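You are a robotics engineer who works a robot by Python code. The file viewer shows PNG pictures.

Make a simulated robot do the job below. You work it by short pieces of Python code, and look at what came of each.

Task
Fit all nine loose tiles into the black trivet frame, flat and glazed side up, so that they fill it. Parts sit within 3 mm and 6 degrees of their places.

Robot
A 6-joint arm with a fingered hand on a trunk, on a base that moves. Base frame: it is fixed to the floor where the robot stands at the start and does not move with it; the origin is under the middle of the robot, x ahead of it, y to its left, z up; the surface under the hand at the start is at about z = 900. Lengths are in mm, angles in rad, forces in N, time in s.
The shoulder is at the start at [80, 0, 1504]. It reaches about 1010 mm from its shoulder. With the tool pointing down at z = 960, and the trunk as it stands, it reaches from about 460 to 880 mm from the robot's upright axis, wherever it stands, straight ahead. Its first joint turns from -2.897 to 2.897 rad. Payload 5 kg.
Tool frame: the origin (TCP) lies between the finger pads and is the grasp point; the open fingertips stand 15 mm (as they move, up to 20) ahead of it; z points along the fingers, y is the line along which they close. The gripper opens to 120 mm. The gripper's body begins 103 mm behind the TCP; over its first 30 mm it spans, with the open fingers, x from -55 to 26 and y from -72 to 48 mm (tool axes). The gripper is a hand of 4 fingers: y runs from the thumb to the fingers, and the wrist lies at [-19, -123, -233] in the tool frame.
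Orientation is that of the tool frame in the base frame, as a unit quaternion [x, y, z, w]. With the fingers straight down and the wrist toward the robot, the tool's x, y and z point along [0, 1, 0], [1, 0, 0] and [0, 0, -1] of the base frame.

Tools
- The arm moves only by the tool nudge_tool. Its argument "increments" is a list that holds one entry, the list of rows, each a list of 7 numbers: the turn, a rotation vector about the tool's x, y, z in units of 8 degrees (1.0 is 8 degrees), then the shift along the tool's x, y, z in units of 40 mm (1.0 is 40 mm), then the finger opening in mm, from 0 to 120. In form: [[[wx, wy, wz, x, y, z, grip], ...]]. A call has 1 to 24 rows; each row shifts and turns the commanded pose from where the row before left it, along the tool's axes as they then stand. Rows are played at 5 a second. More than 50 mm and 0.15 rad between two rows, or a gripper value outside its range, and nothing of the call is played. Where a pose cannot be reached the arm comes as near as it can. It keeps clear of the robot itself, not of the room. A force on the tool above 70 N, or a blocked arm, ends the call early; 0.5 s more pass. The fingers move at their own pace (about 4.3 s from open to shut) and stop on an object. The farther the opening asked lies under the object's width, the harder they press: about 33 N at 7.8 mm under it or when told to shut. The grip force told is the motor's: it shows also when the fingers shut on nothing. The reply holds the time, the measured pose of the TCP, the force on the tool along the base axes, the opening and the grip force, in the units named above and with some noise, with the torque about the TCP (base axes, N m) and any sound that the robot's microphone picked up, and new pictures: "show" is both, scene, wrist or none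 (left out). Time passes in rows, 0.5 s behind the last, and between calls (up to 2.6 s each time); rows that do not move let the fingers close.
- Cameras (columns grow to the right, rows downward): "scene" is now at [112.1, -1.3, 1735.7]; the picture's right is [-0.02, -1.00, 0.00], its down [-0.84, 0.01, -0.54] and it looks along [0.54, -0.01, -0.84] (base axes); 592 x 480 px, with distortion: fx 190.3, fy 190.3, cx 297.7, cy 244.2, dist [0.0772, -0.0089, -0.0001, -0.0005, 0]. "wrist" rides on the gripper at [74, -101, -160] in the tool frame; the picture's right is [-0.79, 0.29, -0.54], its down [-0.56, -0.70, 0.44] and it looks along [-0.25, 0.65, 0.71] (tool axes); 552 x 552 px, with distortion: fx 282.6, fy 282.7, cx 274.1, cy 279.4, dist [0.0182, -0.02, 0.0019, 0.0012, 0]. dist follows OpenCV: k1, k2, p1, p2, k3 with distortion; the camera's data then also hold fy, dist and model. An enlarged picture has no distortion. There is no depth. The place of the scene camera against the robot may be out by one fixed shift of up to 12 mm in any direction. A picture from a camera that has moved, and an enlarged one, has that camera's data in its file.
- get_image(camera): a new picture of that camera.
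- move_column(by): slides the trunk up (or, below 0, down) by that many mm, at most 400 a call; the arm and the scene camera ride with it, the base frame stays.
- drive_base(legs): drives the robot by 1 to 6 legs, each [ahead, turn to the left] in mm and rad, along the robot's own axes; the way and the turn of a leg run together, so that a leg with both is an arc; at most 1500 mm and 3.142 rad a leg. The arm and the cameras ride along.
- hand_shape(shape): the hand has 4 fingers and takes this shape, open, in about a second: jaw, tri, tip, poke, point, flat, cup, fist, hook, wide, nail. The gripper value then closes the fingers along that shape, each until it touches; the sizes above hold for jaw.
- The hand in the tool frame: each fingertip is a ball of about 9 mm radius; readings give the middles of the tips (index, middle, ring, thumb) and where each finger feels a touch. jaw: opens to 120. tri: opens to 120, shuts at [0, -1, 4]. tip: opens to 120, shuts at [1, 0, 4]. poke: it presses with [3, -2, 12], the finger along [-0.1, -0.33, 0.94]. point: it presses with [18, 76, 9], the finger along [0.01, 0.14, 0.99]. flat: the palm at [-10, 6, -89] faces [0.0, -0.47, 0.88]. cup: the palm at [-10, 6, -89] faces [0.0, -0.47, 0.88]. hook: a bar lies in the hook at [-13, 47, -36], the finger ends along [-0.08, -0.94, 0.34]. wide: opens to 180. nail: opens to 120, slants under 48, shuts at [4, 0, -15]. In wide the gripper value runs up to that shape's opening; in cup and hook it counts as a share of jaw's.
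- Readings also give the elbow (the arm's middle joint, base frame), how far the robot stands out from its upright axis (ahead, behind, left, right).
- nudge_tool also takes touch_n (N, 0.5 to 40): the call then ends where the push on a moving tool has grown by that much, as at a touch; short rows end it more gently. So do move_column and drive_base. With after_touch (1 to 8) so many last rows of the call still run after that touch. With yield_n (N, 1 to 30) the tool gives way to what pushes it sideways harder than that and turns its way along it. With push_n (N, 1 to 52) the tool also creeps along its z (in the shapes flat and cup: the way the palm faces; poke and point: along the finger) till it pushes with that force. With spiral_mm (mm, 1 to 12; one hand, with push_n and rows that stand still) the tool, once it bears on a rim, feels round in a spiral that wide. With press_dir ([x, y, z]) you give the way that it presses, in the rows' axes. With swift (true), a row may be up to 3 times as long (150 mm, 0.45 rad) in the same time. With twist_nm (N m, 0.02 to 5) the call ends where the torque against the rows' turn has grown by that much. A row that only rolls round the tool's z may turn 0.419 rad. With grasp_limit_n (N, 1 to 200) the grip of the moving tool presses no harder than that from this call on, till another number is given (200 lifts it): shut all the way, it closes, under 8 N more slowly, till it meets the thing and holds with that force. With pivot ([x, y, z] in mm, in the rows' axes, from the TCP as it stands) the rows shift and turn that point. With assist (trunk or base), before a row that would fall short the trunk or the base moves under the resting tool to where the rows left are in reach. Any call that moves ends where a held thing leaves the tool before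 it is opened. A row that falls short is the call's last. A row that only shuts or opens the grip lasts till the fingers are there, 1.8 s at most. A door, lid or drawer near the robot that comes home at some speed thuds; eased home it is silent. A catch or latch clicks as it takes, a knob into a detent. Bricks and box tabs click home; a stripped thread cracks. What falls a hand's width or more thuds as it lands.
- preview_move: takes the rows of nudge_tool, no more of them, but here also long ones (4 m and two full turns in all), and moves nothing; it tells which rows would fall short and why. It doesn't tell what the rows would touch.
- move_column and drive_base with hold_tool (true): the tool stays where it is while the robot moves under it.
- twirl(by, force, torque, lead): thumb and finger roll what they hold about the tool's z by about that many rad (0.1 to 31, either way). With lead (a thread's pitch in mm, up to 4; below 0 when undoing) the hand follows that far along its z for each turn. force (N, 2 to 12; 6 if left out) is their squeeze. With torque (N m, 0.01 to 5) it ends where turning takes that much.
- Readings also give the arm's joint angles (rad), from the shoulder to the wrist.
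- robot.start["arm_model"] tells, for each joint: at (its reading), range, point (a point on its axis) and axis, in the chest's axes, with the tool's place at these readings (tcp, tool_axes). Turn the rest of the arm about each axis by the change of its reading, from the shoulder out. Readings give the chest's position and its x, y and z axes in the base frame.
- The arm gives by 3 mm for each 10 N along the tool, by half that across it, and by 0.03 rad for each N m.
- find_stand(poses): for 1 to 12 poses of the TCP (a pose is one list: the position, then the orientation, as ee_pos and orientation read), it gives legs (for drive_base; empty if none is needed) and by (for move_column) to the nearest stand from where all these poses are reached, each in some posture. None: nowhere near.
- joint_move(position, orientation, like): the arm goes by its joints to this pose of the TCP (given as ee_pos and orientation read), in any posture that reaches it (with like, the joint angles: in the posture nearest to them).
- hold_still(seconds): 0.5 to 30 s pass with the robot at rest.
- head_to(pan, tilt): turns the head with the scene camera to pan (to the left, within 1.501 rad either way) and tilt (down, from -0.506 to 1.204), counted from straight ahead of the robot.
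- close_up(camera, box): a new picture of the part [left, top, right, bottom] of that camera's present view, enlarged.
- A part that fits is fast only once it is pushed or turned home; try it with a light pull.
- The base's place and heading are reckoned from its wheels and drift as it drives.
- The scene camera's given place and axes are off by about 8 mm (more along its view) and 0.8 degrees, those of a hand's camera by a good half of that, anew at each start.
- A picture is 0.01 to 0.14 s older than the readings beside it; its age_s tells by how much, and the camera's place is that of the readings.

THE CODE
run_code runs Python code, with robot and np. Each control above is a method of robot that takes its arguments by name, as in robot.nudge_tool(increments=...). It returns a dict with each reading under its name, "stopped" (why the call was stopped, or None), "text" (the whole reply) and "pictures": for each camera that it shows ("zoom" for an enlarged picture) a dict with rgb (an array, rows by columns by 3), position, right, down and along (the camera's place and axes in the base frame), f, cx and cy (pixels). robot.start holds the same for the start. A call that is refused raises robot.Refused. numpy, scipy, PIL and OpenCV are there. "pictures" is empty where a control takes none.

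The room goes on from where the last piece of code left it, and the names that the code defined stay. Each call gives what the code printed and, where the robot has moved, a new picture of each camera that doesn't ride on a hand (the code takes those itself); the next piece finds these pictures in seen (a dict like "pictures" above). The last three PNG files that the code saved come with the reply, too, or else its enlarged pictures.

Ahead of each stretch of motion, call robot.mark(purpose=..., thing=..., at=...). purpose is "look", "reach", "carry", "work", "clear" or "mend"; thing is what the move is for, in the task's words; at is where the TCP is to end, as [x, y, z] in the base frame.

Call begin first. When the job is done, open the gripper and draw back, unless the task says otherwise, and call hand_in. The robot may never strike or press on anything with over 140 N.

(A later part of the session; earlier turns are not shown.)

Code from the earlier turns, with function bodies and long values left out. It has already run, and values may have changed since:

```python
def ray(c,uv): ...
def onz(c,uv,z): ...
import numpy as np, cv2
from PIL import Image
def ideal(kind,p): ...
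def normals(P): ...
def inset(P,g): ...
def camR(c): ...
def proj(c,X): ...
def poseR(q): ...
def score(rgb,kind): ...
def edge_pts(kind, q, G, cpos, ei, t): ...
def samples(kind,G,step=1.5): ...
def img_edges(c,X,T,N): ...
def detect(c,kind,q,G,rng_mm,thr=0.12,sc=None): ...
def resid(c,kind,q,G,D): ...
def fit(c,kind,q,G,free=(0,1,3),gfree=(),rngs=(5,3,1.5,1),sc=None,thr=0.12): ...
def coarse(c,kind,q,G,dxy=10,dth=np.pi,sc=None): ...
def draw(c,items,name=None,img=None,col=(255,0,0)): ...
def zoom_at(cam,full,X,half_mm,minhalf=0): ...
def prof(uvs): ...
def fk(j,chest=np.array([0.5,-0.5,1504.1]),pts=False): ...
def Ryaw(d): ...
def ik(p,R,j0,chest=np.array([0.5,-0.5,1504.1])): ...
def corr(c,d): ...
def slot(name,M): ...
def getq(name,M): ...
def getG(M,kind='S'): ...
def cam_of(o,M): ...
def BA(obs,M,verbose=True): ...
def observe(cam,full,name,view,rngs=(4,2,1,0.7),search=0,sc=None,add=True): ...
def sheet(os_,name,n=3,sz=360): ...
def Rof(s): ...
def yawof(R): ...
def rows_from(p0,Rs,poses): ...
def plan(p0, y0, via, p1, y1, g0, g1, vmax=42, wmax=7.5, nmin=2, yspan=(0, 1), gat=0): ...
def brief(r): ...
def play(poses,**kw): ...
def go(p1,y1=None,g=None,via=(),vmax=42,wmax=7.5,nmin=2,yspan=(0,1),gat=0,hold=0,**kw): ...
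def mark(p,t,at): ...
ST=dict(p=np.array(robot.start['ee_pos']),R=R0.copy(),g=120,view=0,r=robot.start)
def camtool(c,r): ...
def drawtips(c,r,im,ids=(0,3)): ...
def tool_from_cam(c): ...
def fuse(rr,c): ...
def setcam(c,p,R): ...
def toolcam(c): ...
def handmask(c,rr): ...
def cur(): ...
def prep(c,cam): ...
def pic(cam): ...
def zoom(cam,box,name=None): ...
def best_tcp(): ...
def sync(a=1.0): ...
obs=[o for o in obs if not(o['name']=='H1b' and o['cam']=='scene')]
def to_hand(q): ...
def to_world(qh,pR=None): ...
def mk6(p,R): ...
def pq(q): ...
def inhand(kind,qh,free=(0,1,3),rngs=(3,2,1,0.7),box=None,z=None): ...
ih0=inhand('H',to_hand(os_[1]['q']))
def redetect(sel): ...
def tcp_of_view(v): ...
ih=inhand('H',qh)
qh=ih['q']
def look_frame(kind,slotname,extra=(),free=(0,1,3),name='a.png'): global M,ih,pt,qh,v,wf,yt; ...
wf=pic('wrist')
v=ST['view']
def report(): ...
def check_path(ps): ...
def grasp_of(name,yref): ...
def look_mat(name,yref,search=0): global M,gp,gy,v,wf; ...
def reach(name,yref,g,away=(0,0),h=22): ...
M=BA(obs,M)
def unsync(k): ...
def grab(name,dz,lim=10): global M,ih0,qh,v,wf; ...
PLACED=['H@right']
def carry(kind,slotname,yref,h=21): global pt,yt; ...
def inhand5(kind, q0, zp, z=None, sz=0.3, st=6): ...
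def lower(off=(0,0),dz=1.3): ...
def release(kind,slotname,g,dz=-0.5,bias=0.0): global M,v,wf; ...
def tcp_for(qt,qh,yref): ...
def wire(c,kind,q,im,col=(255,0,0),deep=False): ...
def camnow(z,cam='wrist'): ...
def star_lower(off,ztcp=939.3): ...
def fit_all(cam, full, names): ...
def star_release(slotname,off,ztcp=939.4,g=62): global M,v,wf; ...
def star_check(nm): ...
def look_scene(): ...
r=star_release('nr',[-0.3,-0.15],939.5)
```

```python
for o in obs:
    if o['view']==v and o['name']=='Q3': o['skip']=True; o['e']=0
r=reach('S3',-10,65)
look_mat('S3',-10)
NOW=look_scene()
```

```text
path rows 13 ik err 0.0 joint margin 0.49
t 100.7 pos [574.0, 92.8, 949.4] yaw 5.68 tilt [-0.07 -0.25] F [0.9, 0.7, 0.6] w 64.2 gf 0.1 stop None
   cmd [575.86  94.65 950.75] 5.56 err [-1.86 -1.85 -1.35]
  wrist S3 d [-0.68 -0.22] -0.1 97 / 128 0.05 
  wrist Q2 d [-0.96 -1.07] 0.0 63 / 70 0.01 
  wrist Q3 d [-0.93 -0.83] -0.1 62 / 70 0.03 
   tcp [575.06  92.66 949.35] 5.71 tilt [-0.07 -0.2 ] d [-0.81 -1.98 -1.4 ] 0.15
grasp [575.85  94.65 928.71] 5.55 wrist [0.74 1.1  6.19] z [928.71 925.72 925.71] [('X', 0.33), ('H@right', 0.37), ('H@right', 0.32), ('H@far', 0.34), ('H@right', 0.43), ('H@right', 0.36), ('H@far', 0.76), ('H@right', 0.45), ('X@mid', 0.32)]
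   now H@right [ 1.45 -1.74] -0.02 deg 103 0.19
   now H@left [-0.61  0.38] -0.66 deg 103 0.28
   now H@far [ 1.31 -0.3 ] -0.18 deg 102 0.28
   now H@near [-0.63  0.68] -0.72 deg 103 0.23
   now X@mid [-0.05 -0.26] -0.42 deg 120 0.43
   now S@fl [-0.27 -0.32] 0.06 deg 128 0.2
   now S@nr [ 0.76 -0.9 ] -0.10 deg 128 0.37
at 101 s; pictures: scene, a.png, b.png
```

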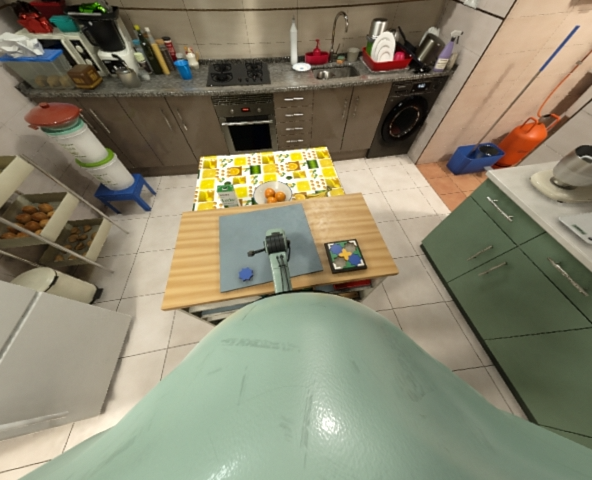

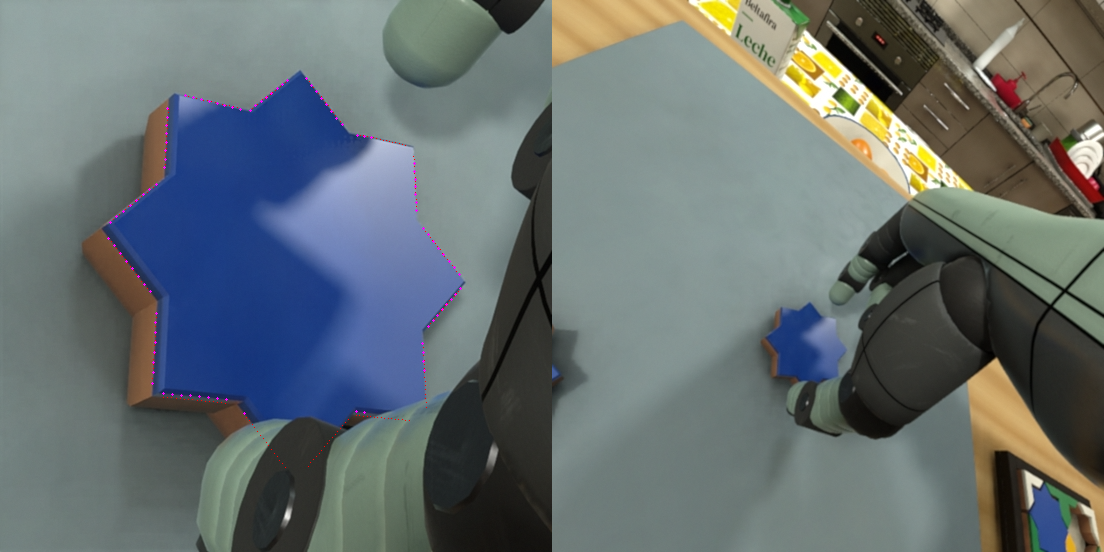

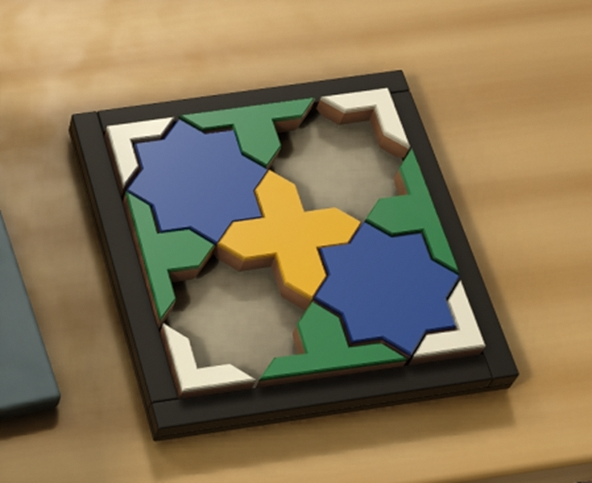

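```python
r=grab('S3',0.9)
assert r['stopped'] is None and 45<r['grip_width']<56 and len(ih0['D']['ei'])>35 and qh[2]>-2.1
r=carry('S','fr',-16,h=22)
os_=look_frame('S','fr'); b=inhand5('S',qh,qh[2],ih['z'],sz=.5); _=fit_all('wrist',wf,PLACED)
```

```text
t 103.4 pos [575.2, 95.3, 929.7] yaw 5.59 tilt [-0.15 -0.17] F [0.6, 0.4, -0.1] w 50.4 gf 10.0 stop None
   cmd [575.85  94.65 929.61] 5.55 err [-0.65  0.65  0.09]
[[-0.3, 33.2, 4.1], [-11.2, -4.8, -63.4], [-33.2, -8.3, -72.1], [-0.6, -35.3, 2.6]] [[0.9, 26.9, 3.9], None, None, [1.9, -28.5, 3.2]]
  wrist Q3 d [-0.03 -0.2 ] -0.0 62 / 70 0.01 
   tcp [575.32  95.48 929.62] 5.63 tilt [-0.11 -0.16] d [-0.53  0.83  0.01] 0.08
  inhand [ -0.25  -0.56  -0.91 -22.68   0.15  -0.13] 60 / 128 0.068
  path rows 15 ik err 0.0 joint margin 0.56
t 106.8 pos [589.4, -273.0, 949.3] yaw -15.27 tilt [-0.09 -0.07] F [0.6, -0.1, -1.2] w 49.8 gf 10.2 stop None
   cmd [ 590.09 -274.65  948.63] -15.54 err [-0.69  1.65  0.67]
[[-0.3, 33.2, 4.1], [-11.0, -3.2, -68.8], [-33.9, -5.5, -76.4], [-0.6, -35.3, 2.6]] [[1.0, 26.8, 4.4], None, None, [2.2, -27.5, 2.9]]
  inhand [ -0.3   -0.36  -0.91 -22.95   0.15  -0.13] 55 / 128 0.07
  wrist Q0 d [-0.41  0.38] -0.0 48 / 70 0.04 
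  wrist Q1 d [-0.69  0.33] -0.2 57 / 70 0.03 
  wrist Q2 d [0. 0.] 0.0 0 / 70 9 REJ
  wrist Q3 d [-0.6   0.29] 0.0 62 / 70 0.04 
   tcp [ 590.29 -273.57  949.99] -15.26 tilt [-0.07 -0.03] d [0.2  1.08 1.36] 0.28
frame [ 550.81 -244.49    6.78] [928.71 925.72 925.71] target [ 590.07 -274.83  926.63] -15.27 tile-slot [  0.22   1.26  23.36 -44.99] [ 0.08 -0.09]
  inhand5 [ -0.02  -0.43  -0.99 -23.1   -0.42   0.63] +- [0.29 0.13 0.39 0.12 0.31 0.3 ] 57 0.066
   now H@right [ 1.82 -1.24] -0.17 deg 23 0.07
   now H@left [-0.32  0.66] -0.52 deg 73 0.05
   now H@far [0.53 0.02] -0.11 deg 82 0.05
   now H@near [-0.65  0.57] -0.74 deg 90 0.05
   now X@mid [-0.19 -0.17] -0.10 deg 105 0.13
   now S@fl [-0.96 -0.42] 0.12 deg 128 0.1
   now S@nr [ 0.53 -0.88] 0.25 deg 97 0.18
at 107 s; pictures: scene, a.png
```

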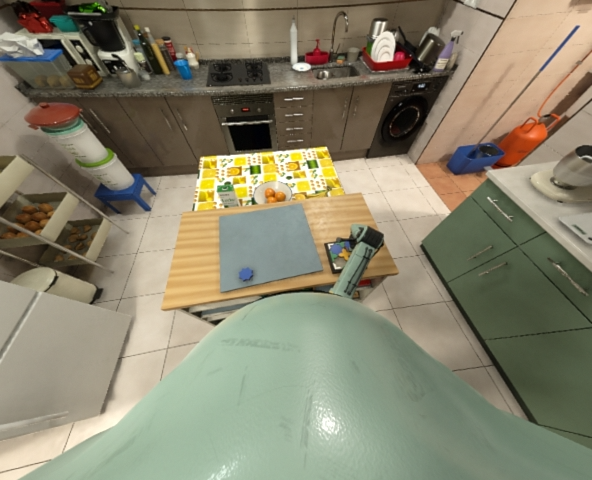

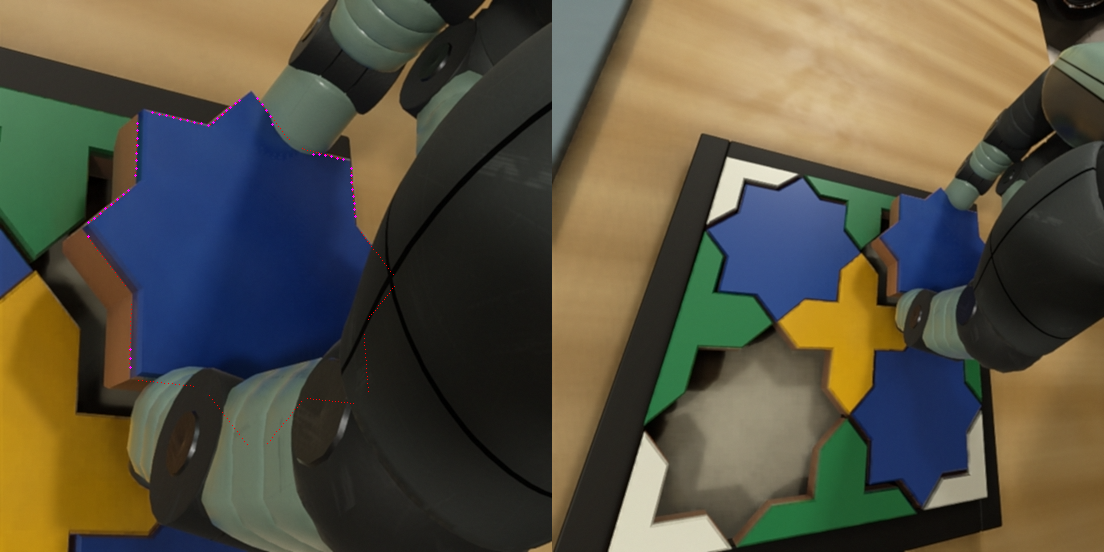

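```python
r=star_lower([0.3,-0.1],939.4); print(r['fingertips'],r.get('touch'),r.get('mean force'))
os_=look_frame('S','fr'); b=inhand5('S',qh,qh[2],ih['z'],sz=.5)
```

```text
t 108.8 pos [589.9, -275.8, 939.9] yaw -15.37 tilt [-0.02 -0.16] F [-0.2, 1.0, 0.0] w 49.9 gf 10.2 stop stopped in row 7: the force on the tool changed by as much as was asked; the commanded pose now lies on the row's line, as far along as the tool got
   cmd [ 590.37 -274.93  939.4 ] -15.27 err [-0.47 -0.87  0.5 ]
[[-0.3, 33.2, 4.1], [-10.4, -3.1, -68.6], [-33.3, -4.6, -78.1], [-0.6, -35.3, 2.6]] [[1.4, 28.5, 4.8], None, None, [1.5, -27.8, 5.1]] None
  inhand [ -0.31  -0.56  -0.91 -22.57   0.15  -0.13] 52 / 128 0.104
  wrist Q0 d [-0.15 -0.  ] 0.0 47 / 70 0.04 
  wrist Q1 d [-0.31 -0.18] -0.1 57 / 70 0.04 
  wrist Q2 d [0. 0.] 0.0 4 / 70 9 REJ
  wrist Q3 d [-0.19  0.05] 0.1 62 / 70 0.04 
   tcp [ 590.   -275.62  939.98] -15.33 tilt [-0.03 -0.14] d [-0.36 -0.69  0.58] -0.06
frame [ 550.8  -244.48    6.78] [928.72 925.72 925.71] target [ 590.13 -274.64  926.63] -15.66 tile-slot [ -0.12  -0.98  13.35 -44.67] [-0.03 -0.13]
  inhand5 [  0.41  -0.74  -0.97 -22.52  -1.37   0.92] +- [0.25 0.12 0.42 0.13 0.26 0.5 ] 53 0.062
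at 109 s; pictures: scene, a.png
```

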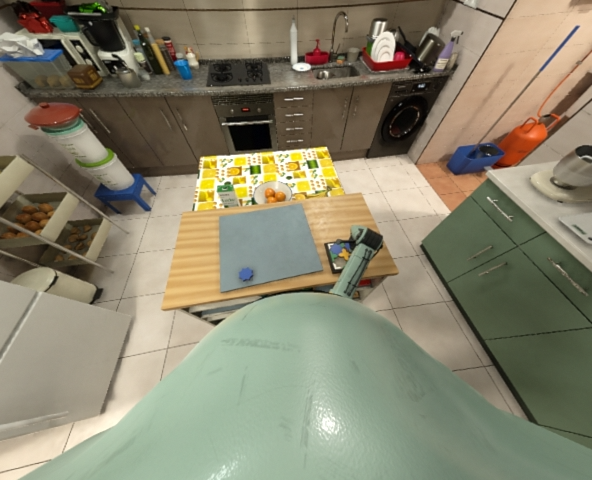

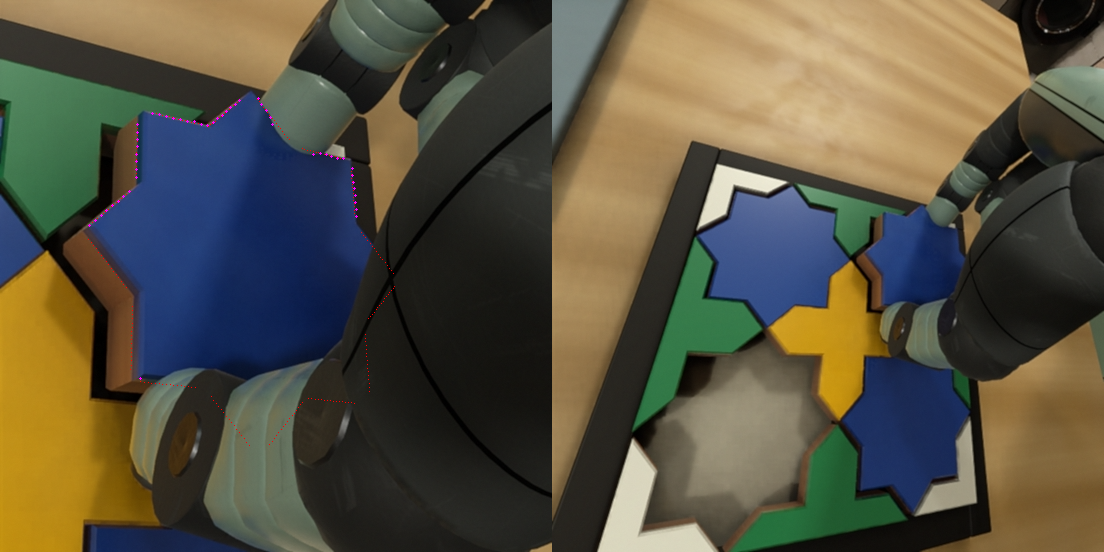

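```python
r=star_release('fr',[0.15,-0.1],939.8)
```

```text
t 110.6 pos [589.6, -274.6, 940.2] yaw -15.94 tilt [-0.02 -0.16] F [-0.2, 0.1, 0.2] w 62.5 gf 0.0 stop None
   cmd [ 590.28 -274.74  939.8 ] -15.66 err [-0.68  0.14  0.4 ]
  wrist Q0 d [-0.4   0.08] -0.0 45 / 70 0.06 
  wrist Q1 d [-0.57 -0.15] -0.0 49 / 70 0.02 
  wrist Q2 d [1.11 0.79] 3.0 41 / 70 0.24 
  wrist Q3 d [-0.45  0.09] 0.0 62 / 70 0.03 
   tcp [ 590.03 -274.69  939.8 ] -15.83 tilt [-0.05 -0.1 ] d [-0.25  0.05  0.  ] -0.17
   now H@right [ 1.73 -1.4 ] -0.59 deg 11 0.02
   now H@left [-0.27  0.67] -0.53 deg 73 0.06
   now H@far [ 0.55 -0.02] -0.08 deg 97 0.08
   now H@near [-0.63  0.58] -0.76 deg 79 0.1
   now X@mid [-0.03 -0.16] 0.42 deg 99 0.14
   now S@fl [-0.93 -0.38] 0.16 deg 128 0.09
   now S@nr [ 0.5  -0.89] 0.31 deg 86 0.17
   now S@fr [1.2  0.58] 0.42 deg 92 0.26
6dof [0.89 0.9  0.56 0.41 1.24 1.68] 92 0.12671552576422057
at 111 s; pictures: scene, a.png
```

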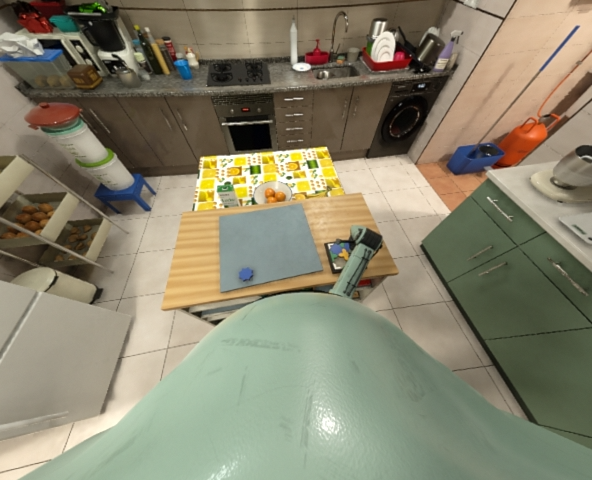

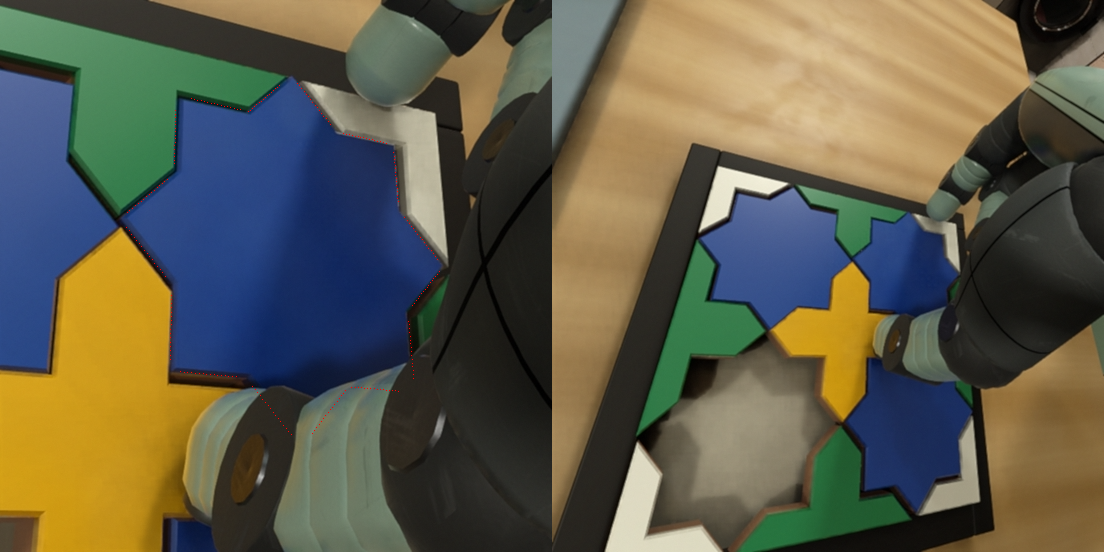

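```python
for o in obs:
    if o['view']==v and o['name']=='Q2': o['skip']=True; o['e']=0
NOW=fit_all('wrist',wf,['S@fr'])
ims=[]
for off in ([20,-14],[55,-22],[45,-58]):
    X=slot('mid',M)[:3]+poseR(slot('mid',M))@np.r_[off,0]
    z=zoom_at('wrist',camnow(wf),X,24); c=camnow(z); im=(255*(z['rgb']/255.)**0.6).astype(np.uint8)
    wire(c,'S',NOW['S@fr'][0],im); ims.append(im)
sheet(ims,'a.png',3,552)
```

```text
now S@fr [1.27 0.54] 0.62 deg 85 0.24
at 111 s; pictures: a.png
```

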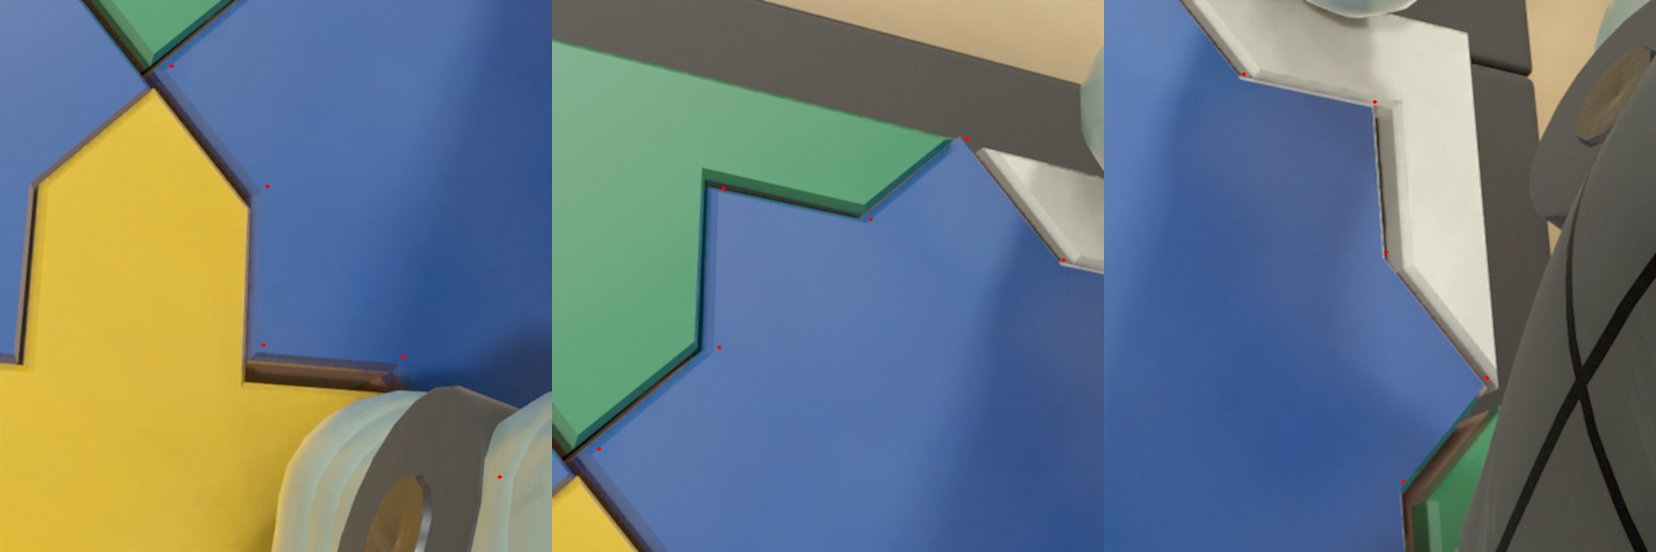

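```python
r=reach('S4',0,65)
look_mat('S4',0)
NOW=look_scene()
```

```text
path rows 16 ik err 0.0 joint margin 0.37
t 114.3 pos [466.1, 223.1, 948.5] yaw 9.33 tilt [ 0.09 -0.07] F [-0.2, -1.0, 1.6] w 64.4 gf 0.1 stop None
   cmd [466.86 223.69 950.73] 9.43 err [-0.76 -0.59 -2.23]
  wrist S4 d [0.16 0.16] 0.1 88 / 128 0.07 
  wrist Q3 d [0. 0.] 0.0 1 / 70 9 REJ
   tcp [465.73 223.05 948.58] 9.33 tilt [ 0.12 -0.03] d [-1.12 -0.64 -2.15] -0.10
grasp [466.88 223.71 928.73] 9.44 wrist [0.76 1.11 6.2 ] z [928.73 925.72 925.72] [('X', 0.33), ('H@right', 0.37), ('H@right', 0.32), ('H@far', 0.34), ('H@right', 0.43), ('H@right', 0.36), ('H@far', 0.76), ('H@right', 0.45), ('X@mid', 0.32)]
   now H@right [ 1.54 -1.74] -0.11 deg 90 0.23
   now H@left [-0.61  0.36] -0.70 deg 103 0.15
   now H@far [1.31 0.42] -0.07 deg 103 0.2
   now H@near [-0.69  0.65] -0.76 deg 103 0.24
   now X@mid [ 0.33 -0.59] 0.95 deg 120 0.27
   now S@fl [-0.31 -0.26] 0.11 deg 128 0.24
   now S@nr [ 0.68 -0.89] -0.18 deg 128 0.42
   now S@fr [1.27 0.36] 1.14 deg 128 0.26
at 114 s; pictures: scene, a.png, b.png
```

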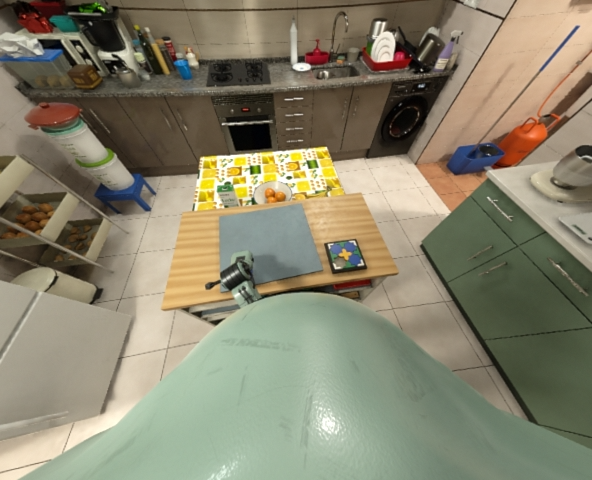

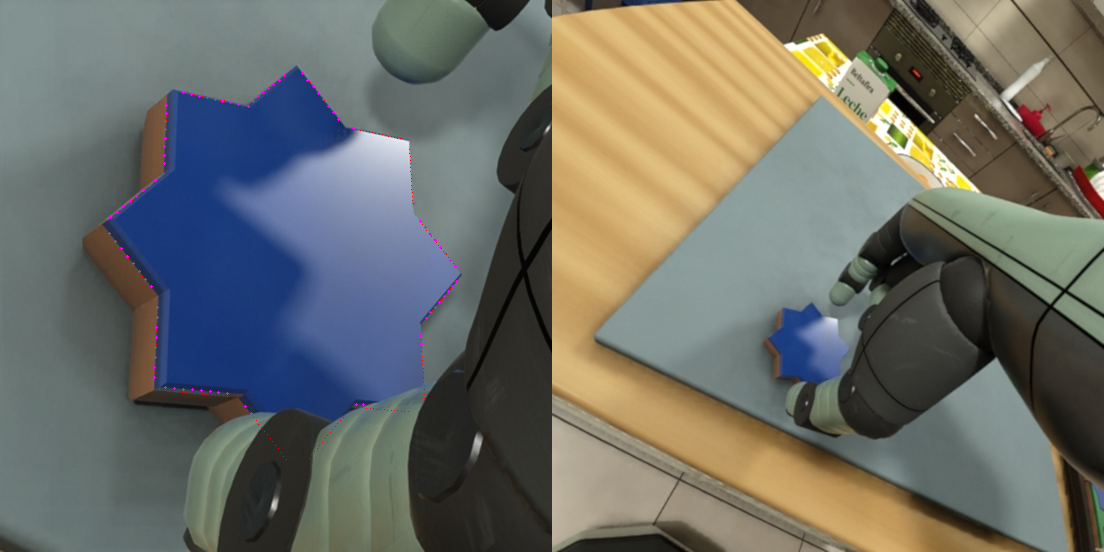

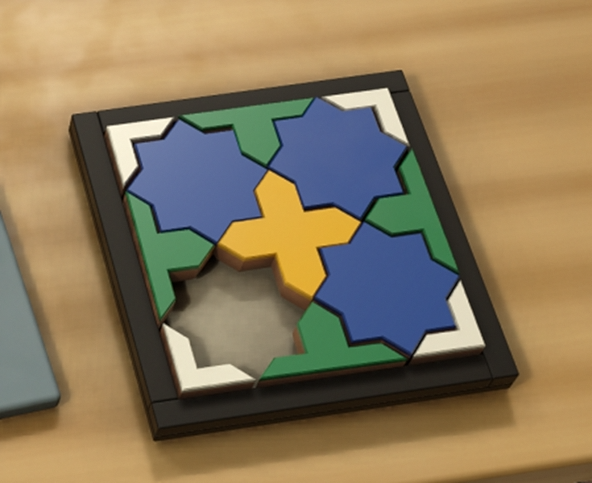

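```python
r=grab('S4',0.7)
assert r['stopped'] is None and 45<r['grip_width']<56 and len(ih0['D']['ei'])>35 and qh[2]>-2.1
r=carry('S','nl',-16,h=22)
os_=look_frame('S','nl'); b=inhand5('S',qh,qh[2],ih['z'],sz=.5)
```

```text
t 117.0 pos [467.3, 223.8, 929.0] yaw 9.33 tilt [0.07 0.09] F [-0.7, 0.4, 0.4] w 49.9 gf 10.0 stop None
   cmd [466.88 223.71 929.43] 9.44 err [ 0.42  0.09 -0.43]
[[0.2, 32.6, 5.1], [-10.3, -5.1, -63.0], [-33.3, -8.2, -71.9], [-0.6, -34.3, 3.7]] [[-0.1, 27.2, 4.9], None, None, [0.1, -27.3, 3.1]]
   tcp [467.42 224.02 929.55] 9.35 tilt [0.15 0.03] d [0.54 0.31 0.12] -0.09
  inhand [ -0.48   0.52  -0.82 -22.09  -0.     0.16] 56 / 128 0.063
  path rows 17 ik err 0.0 joint margin 0.32
t 121.0 pos [514.5, -214.4, 949.9] yaw -15.94 tilt [-0.21 -0.3 ] F [-0.3, -1.2, -0.2] w 49.6 gf 9.8 stop None
   cmd [ 512.23 -214.49  948.55] -16.14 err [2.27 0.09 1.35]
[[0.2, 32.6, 5.1], [-11.4, -3.2, -68.7], [-33.0, -5.6, -78.3], [-0.6, -34.3, 3.7]] [[-1.4, 28.0, 5.1], None, None, [-0.5, -28.7, 3.4]]
  inhand [ -0.32   0.06  -0.82 -22.42  -0.     0.16] 66 / 128 0.079
  wrist Q0 d [-0.1  0.4] 0.1 53 / 70 0.05 
  wrist Q1 d [0. 0.] 0.0 0 / 70 9 REJ
  wrist Q2 d [0. 0.] 0.0 0 / 70 9 REJ
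  wrist Q3 d [-0.34  0.33] 0.0 62 / 70 0.07 
   tcp [ 514.33 -214.65  950.84] -15.85 tilt [-0.14 -0.28] d [ 2.11 -0.17  2.29] 0.30
frame [ 550.78 -244.47    6.77] [928.72 925.72 925.71] target [ 512.2  -213.99  926.54] -15.81 tile-slot [  2.13  -0.66  24.3  -45.04] [-0.24  0.29]
  inhand5 [ -0.37   0.09  -0.74 -22.48  -0.09   0.52] +- [0.27 0.13 0.39 0.11 0.32 0.24] 66 0.07
at 121 s; pictures: scene, a.png
```

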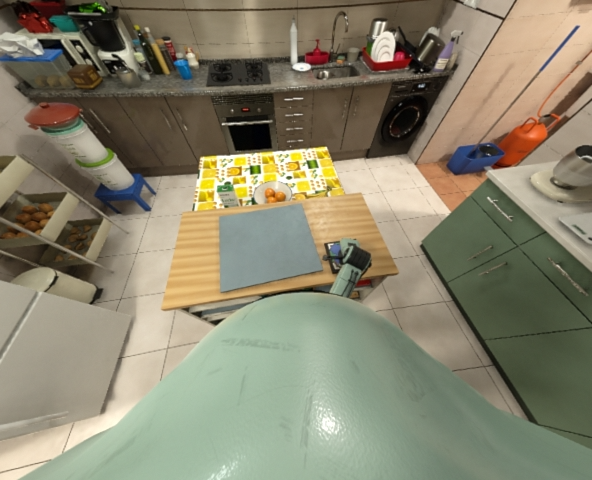

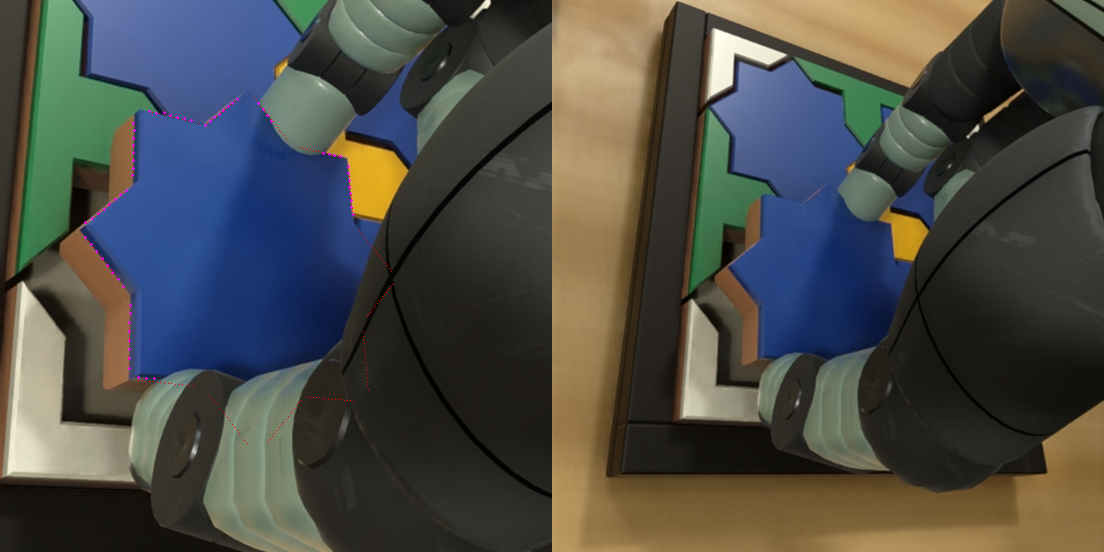

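```python
r=star_lower([-0.2-0.5,0.1],939.7); print(r['fingertips'],r.get('touch'),r.get('mean force'))
os_=look_frame('S','nl'); b=inhand5('S',qh,qh[2],ih['z'],sz=.5)
```

```text
t 122.8 pos [511.9, -212.8, 940.3] yaw -15.94 tilt [-0.14 -0.39] F [0.0, 0.4, 0.1] w 49.6 gf 9.6 stop None
   cmd [ 511.5  -213.89  939.7 ] -15.81 err [0.4  1.09 0.6 ]
[[0.2, 32.6, 5.1], [-11.4, -3.2, -68.7], [-33.0, -5.6, -78.3], [-0.6, -34.3, 3.7]] [[0.0, 27.9, 4.6], None, None, [-1.4, -27.6, 3.0]] [-0.03, -0.28, 0.23]
  inhand [ -0.36   0.06  -0.82 -22.43  -0.     0.16] 69 / 128 0.077
  wrist Q0 d [-0.12 -0.08] 0.2 46 / 70 0.08 
  wrist Q1 d [0. 0.] 0.0 0 / 70 9 REJ
  wrist Q2 d [0. 0.] 0.0 0 / 70 9 REJ
  wrist Q3 d [-0.18 -0.04] -0.0 62 / 70 0.06 
   tcp [ 511.99 -213.3   940.43] -15.86 tilt [-0.12 -0.32] d [0.49 0.59 0.73] -0.05
frame [ 550.78 -244.47    6.77] [928.72 925.72 925.71] target [ 512.23 -214.    926.54] -15.8 tile-slot [ -0.25   0.7   13.89 -45.06] [-0.28  0.27]
  inhand5 [ -0.49   0.14  -0.57 -22.56  -0.15   0.63] +- [0.25 0.12 0.36 0.1  0.28 0.24] 68 0.063
at 123 s; pictures: scene, a.png
```

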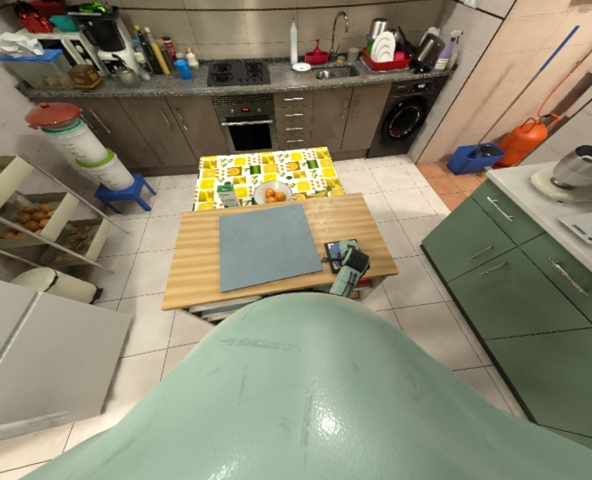

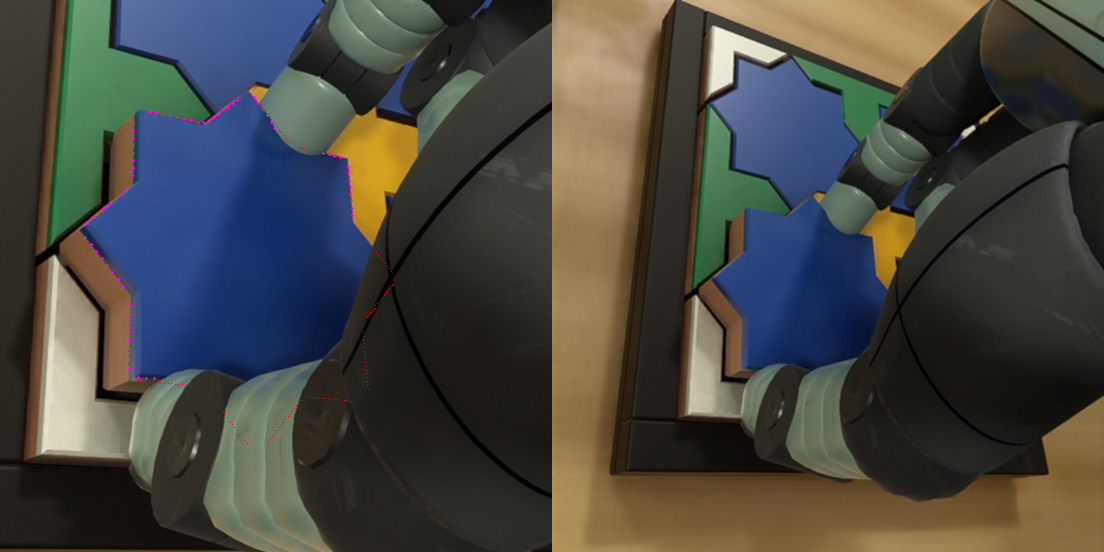

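```python
r=star_release('nl',[-0.25,0.1],939.8)
```

```text
t 124.6 pos [510.9, -214.4, 939.3] yaw -15.85 tilt [ 0.02 -0.41] F [-1.0, -0.2, 1.0] w 64.8 gf 0.0 stop None
   cmd [ 511.98 -213.9   939.8 ] -15.80 err [-1.08 -0.5  -0.5 ]
  wrist Q0 d [-0.65 -0.2 ] 0.0 51 / 70 0.07 
  wrist Q1 d [0. 0.] 0.0 0 / 70 9 REJ
  wrist Q2 d [0. 0.] 0.0 0 / 70 9 REJ
  wrist Q3 d [-0.76 -0.14] 0.0 62 / 70 0.06 
   tcp [ 511.95 -214.1   939.37] -15.86 tilt [ 0.01 -0.36] d [-0.03 -0.19 -0.43] -0.07
   now H@right [-1.12 -0.18] -0.23 deg 0 9
   now H@left [0.02 0.14] -0.45 deg 101 0.05
   now H@far [ 0.55 -1.37] -0.21 deg 60 0.03
   now H@near [0.29 0.27] -0.07 deg 0 9
   now X@mid [ 0.11 -0.97] -0.02 deg 41 0.11
   now S@fl [-0.58 -0.65] 0.04 deg 99 0.12
   now S@nr [ 0.06 -0.02] 0.01 deg 0 9
   now S@fr [ 2.12 -1.17] 1.04 deg 10 0.03
   now S@nl [-0.17 -0.13] -0.07 deg 86 0.15
6dof [-0.66  0.3   1.48 -0.16  0.82  1.63] 84 0.08895185012347252
at 125 s; pictures: scene, a.png
```

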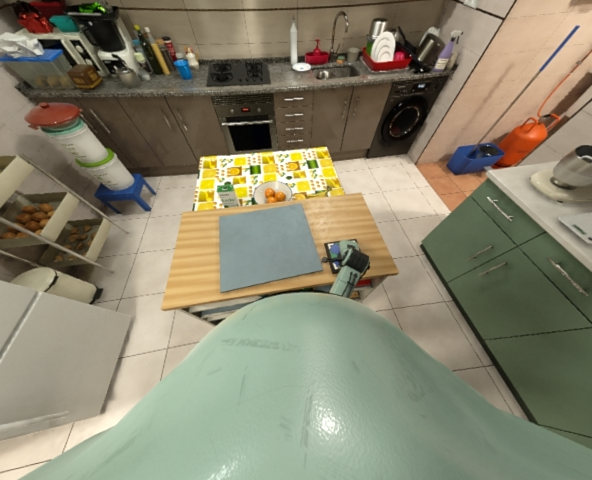

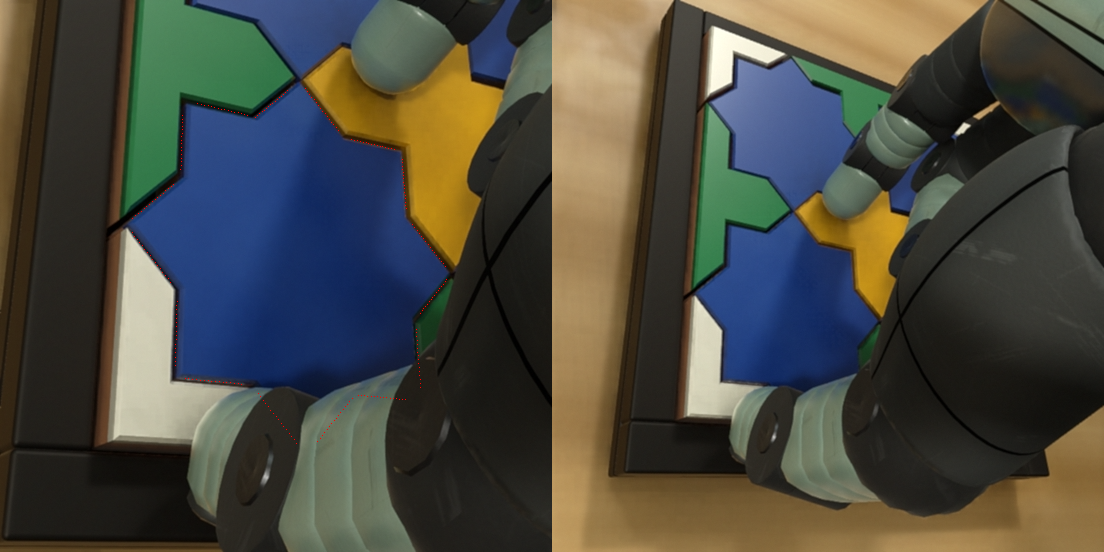

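```python
P=np.array([570,-350,1050.]); p=ST['p']
via=[[p[0],p[1],975],[p[0]+10,p[1]-25,1030]]
assert check_path(plan(p,yawof(ST['R']),via,P,0,100,100,30))<1
mark('clear','black trivet frame',P)
r=go(P,0,100,via=via,vmax=30,yspan=(0.15,1),gat=0.1)
wf=pic('wrist'); v=ST['view']
for k in ['Q0','Q1','Q2','Q3']: observe('wrist',wf,k,v,rngs=(3,1.5,1,.7))
M=BA(obs,M,False); print(M['frame']*[1,1,57.3])
print('wrist'); W_=fit_all('wrist',wf,PLACED); print('scene'); NOW=look_scene()
z=zoom_at('wrist',camnow(wf),slot('mid',M),112); Image.fromarray(z['rgb']).save('a.png')
ims=[]
for s_ in ['fl','fr','nl','nr']:
    z=zoom_at('wrist',camnow(wf),slot(s_,M),52); ims.append(z['rgb'])
sheet(ims,'c.png',2,552)
```

```text
path rows 9 ik err 0.0 joint margin 0.41
t 127.0 pos [568.8, -349.2, 1050.2] yaw 0.00 tilt [0. 0.] F [-0.4, 0.7, -0.9] w 97.8 gf 0.0 stop None
   cmd [ 570. -350. 1050.] -0.00 err [-1.2  0.8  0.2]
  wrist Q1 d [ 0.51 -0.1 ] 0.0 70 / 70 0.09 
  wrist Q2 d [ 0.8  -0.02] -0.1 62 / 70 0.05 
  wrist Q3 d [0.77 0.42] -0.0 48 / 70 0.02 
[ 550.78 -244.49    6.77]
wrist
   now H@right [ 1.58 -0.68] -0.12 deg 103 0.09
   now H@left [0.31 0.67] -0.56 deg 73 0.13
   now H@far [0.64 0.57] -0.24 deg 103 0.1
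   now H@near [-0.49  1.28] -0.49 deg 73 0.05
   now X@mid [0.2 0.1] 0.23 deg 114 0.12
   now S@fl [-0.25  0.  ] 0.12 deg 120 0.3
   now S@nr [ 1.07 -0.01] 0.20 deg 127 0.17
   now S@fr [1.23 1.07] 0.38 deg 127 0.11
   now S@nl [0.04 0.41] 0.14 deg 82 0.14
scene
   now H@right [ 1.64 -1.63] -0.03 deg 90 0.2
   now H@left [-0.05  0.44] -0.32 deg 103 0.21
   now H@far [1.4  0.36] 0.01 deg 103 0.03
   now H@near [-0.71 -0.11] -0.43 deg 103 0.53
   now X@mid [ 0.71 -0.63] 0.80 deg 120 0.24
   now S@fl [ 0.14 -0.17] 0.18 deg 128 0.25
   now S@nr [ 0.77 -0.74] -0.28 deg 128 0.33
   now S@fr [1.41 0.36] 1.21 deg 128 0.28
   now S@nl [ 0.15 -0.37] -0.39 deg 128 0.21
at 127 s; pictures: scene, b.png, a.png, c.png
```

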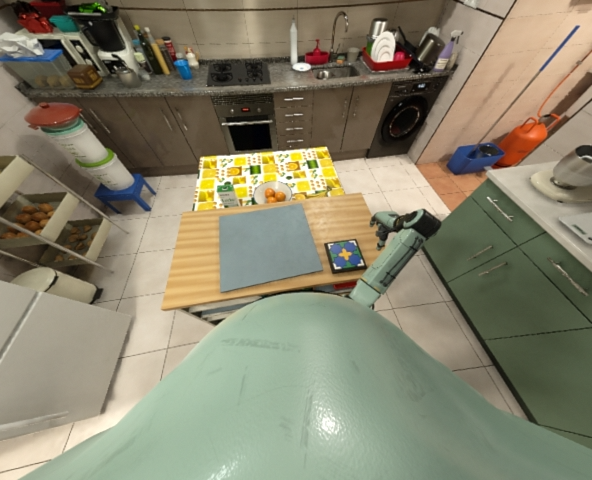

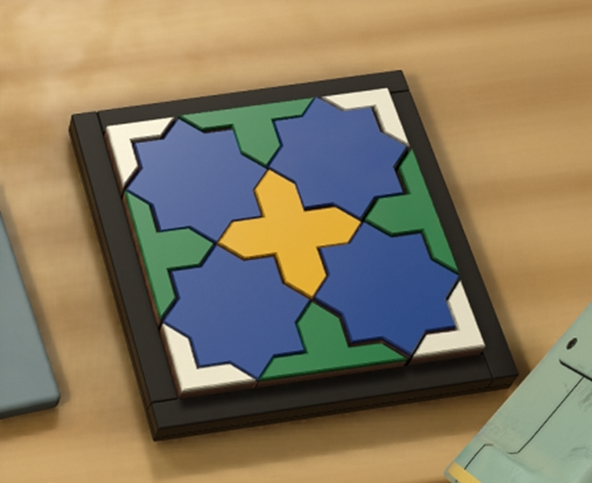

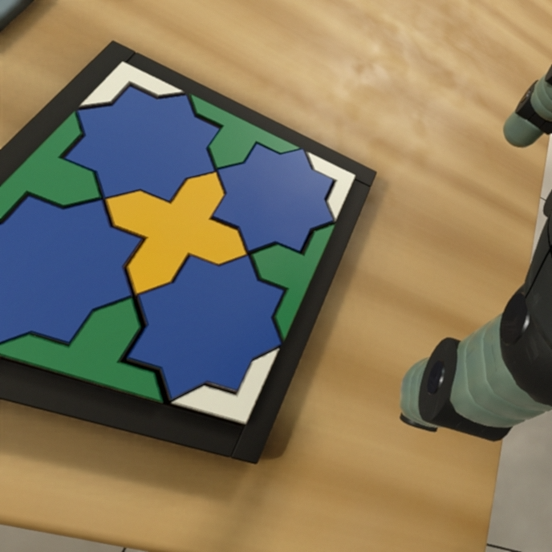

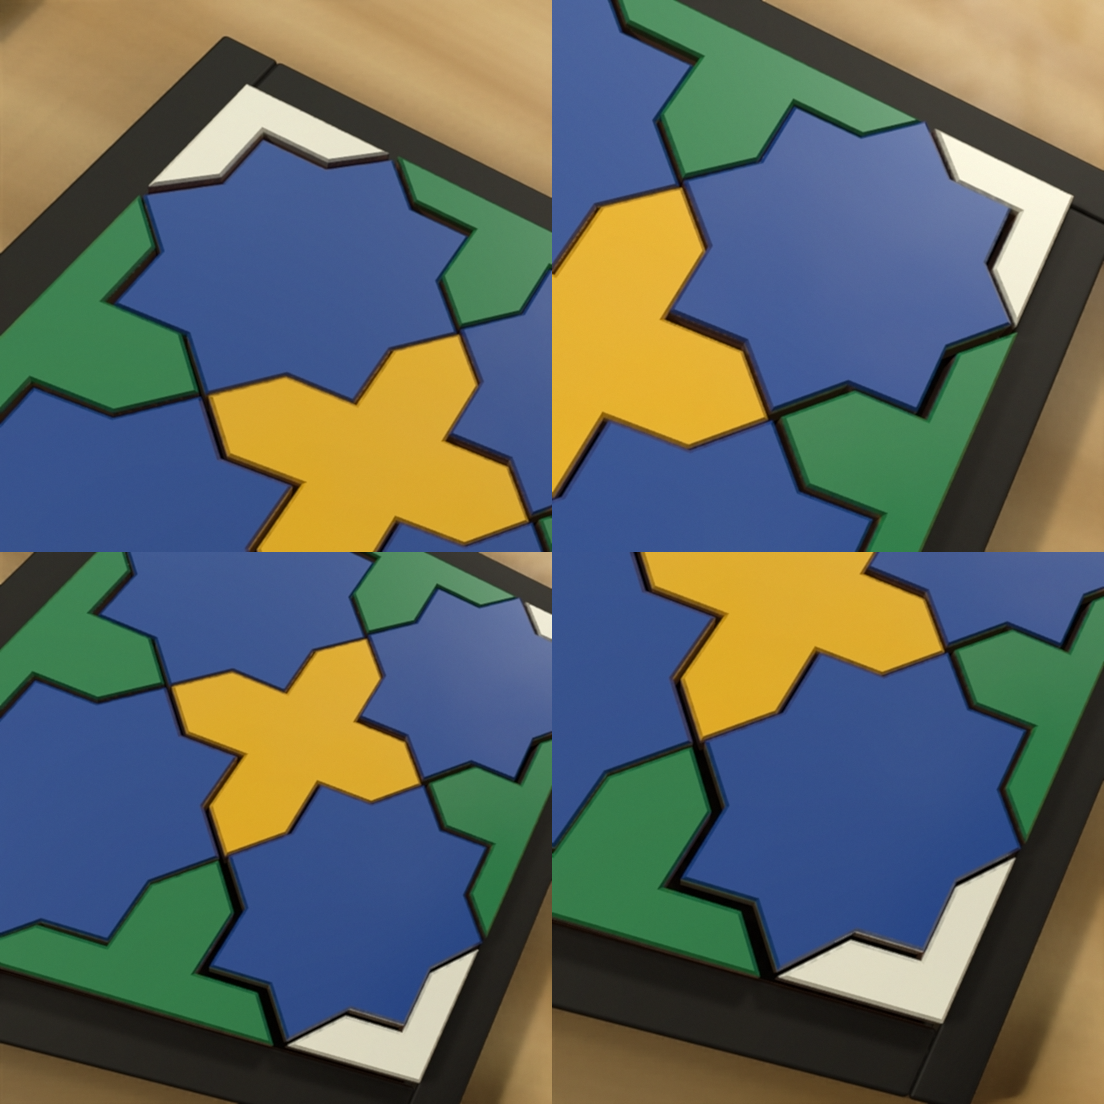

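Request:
hand_in()

```text
Handed in.
```

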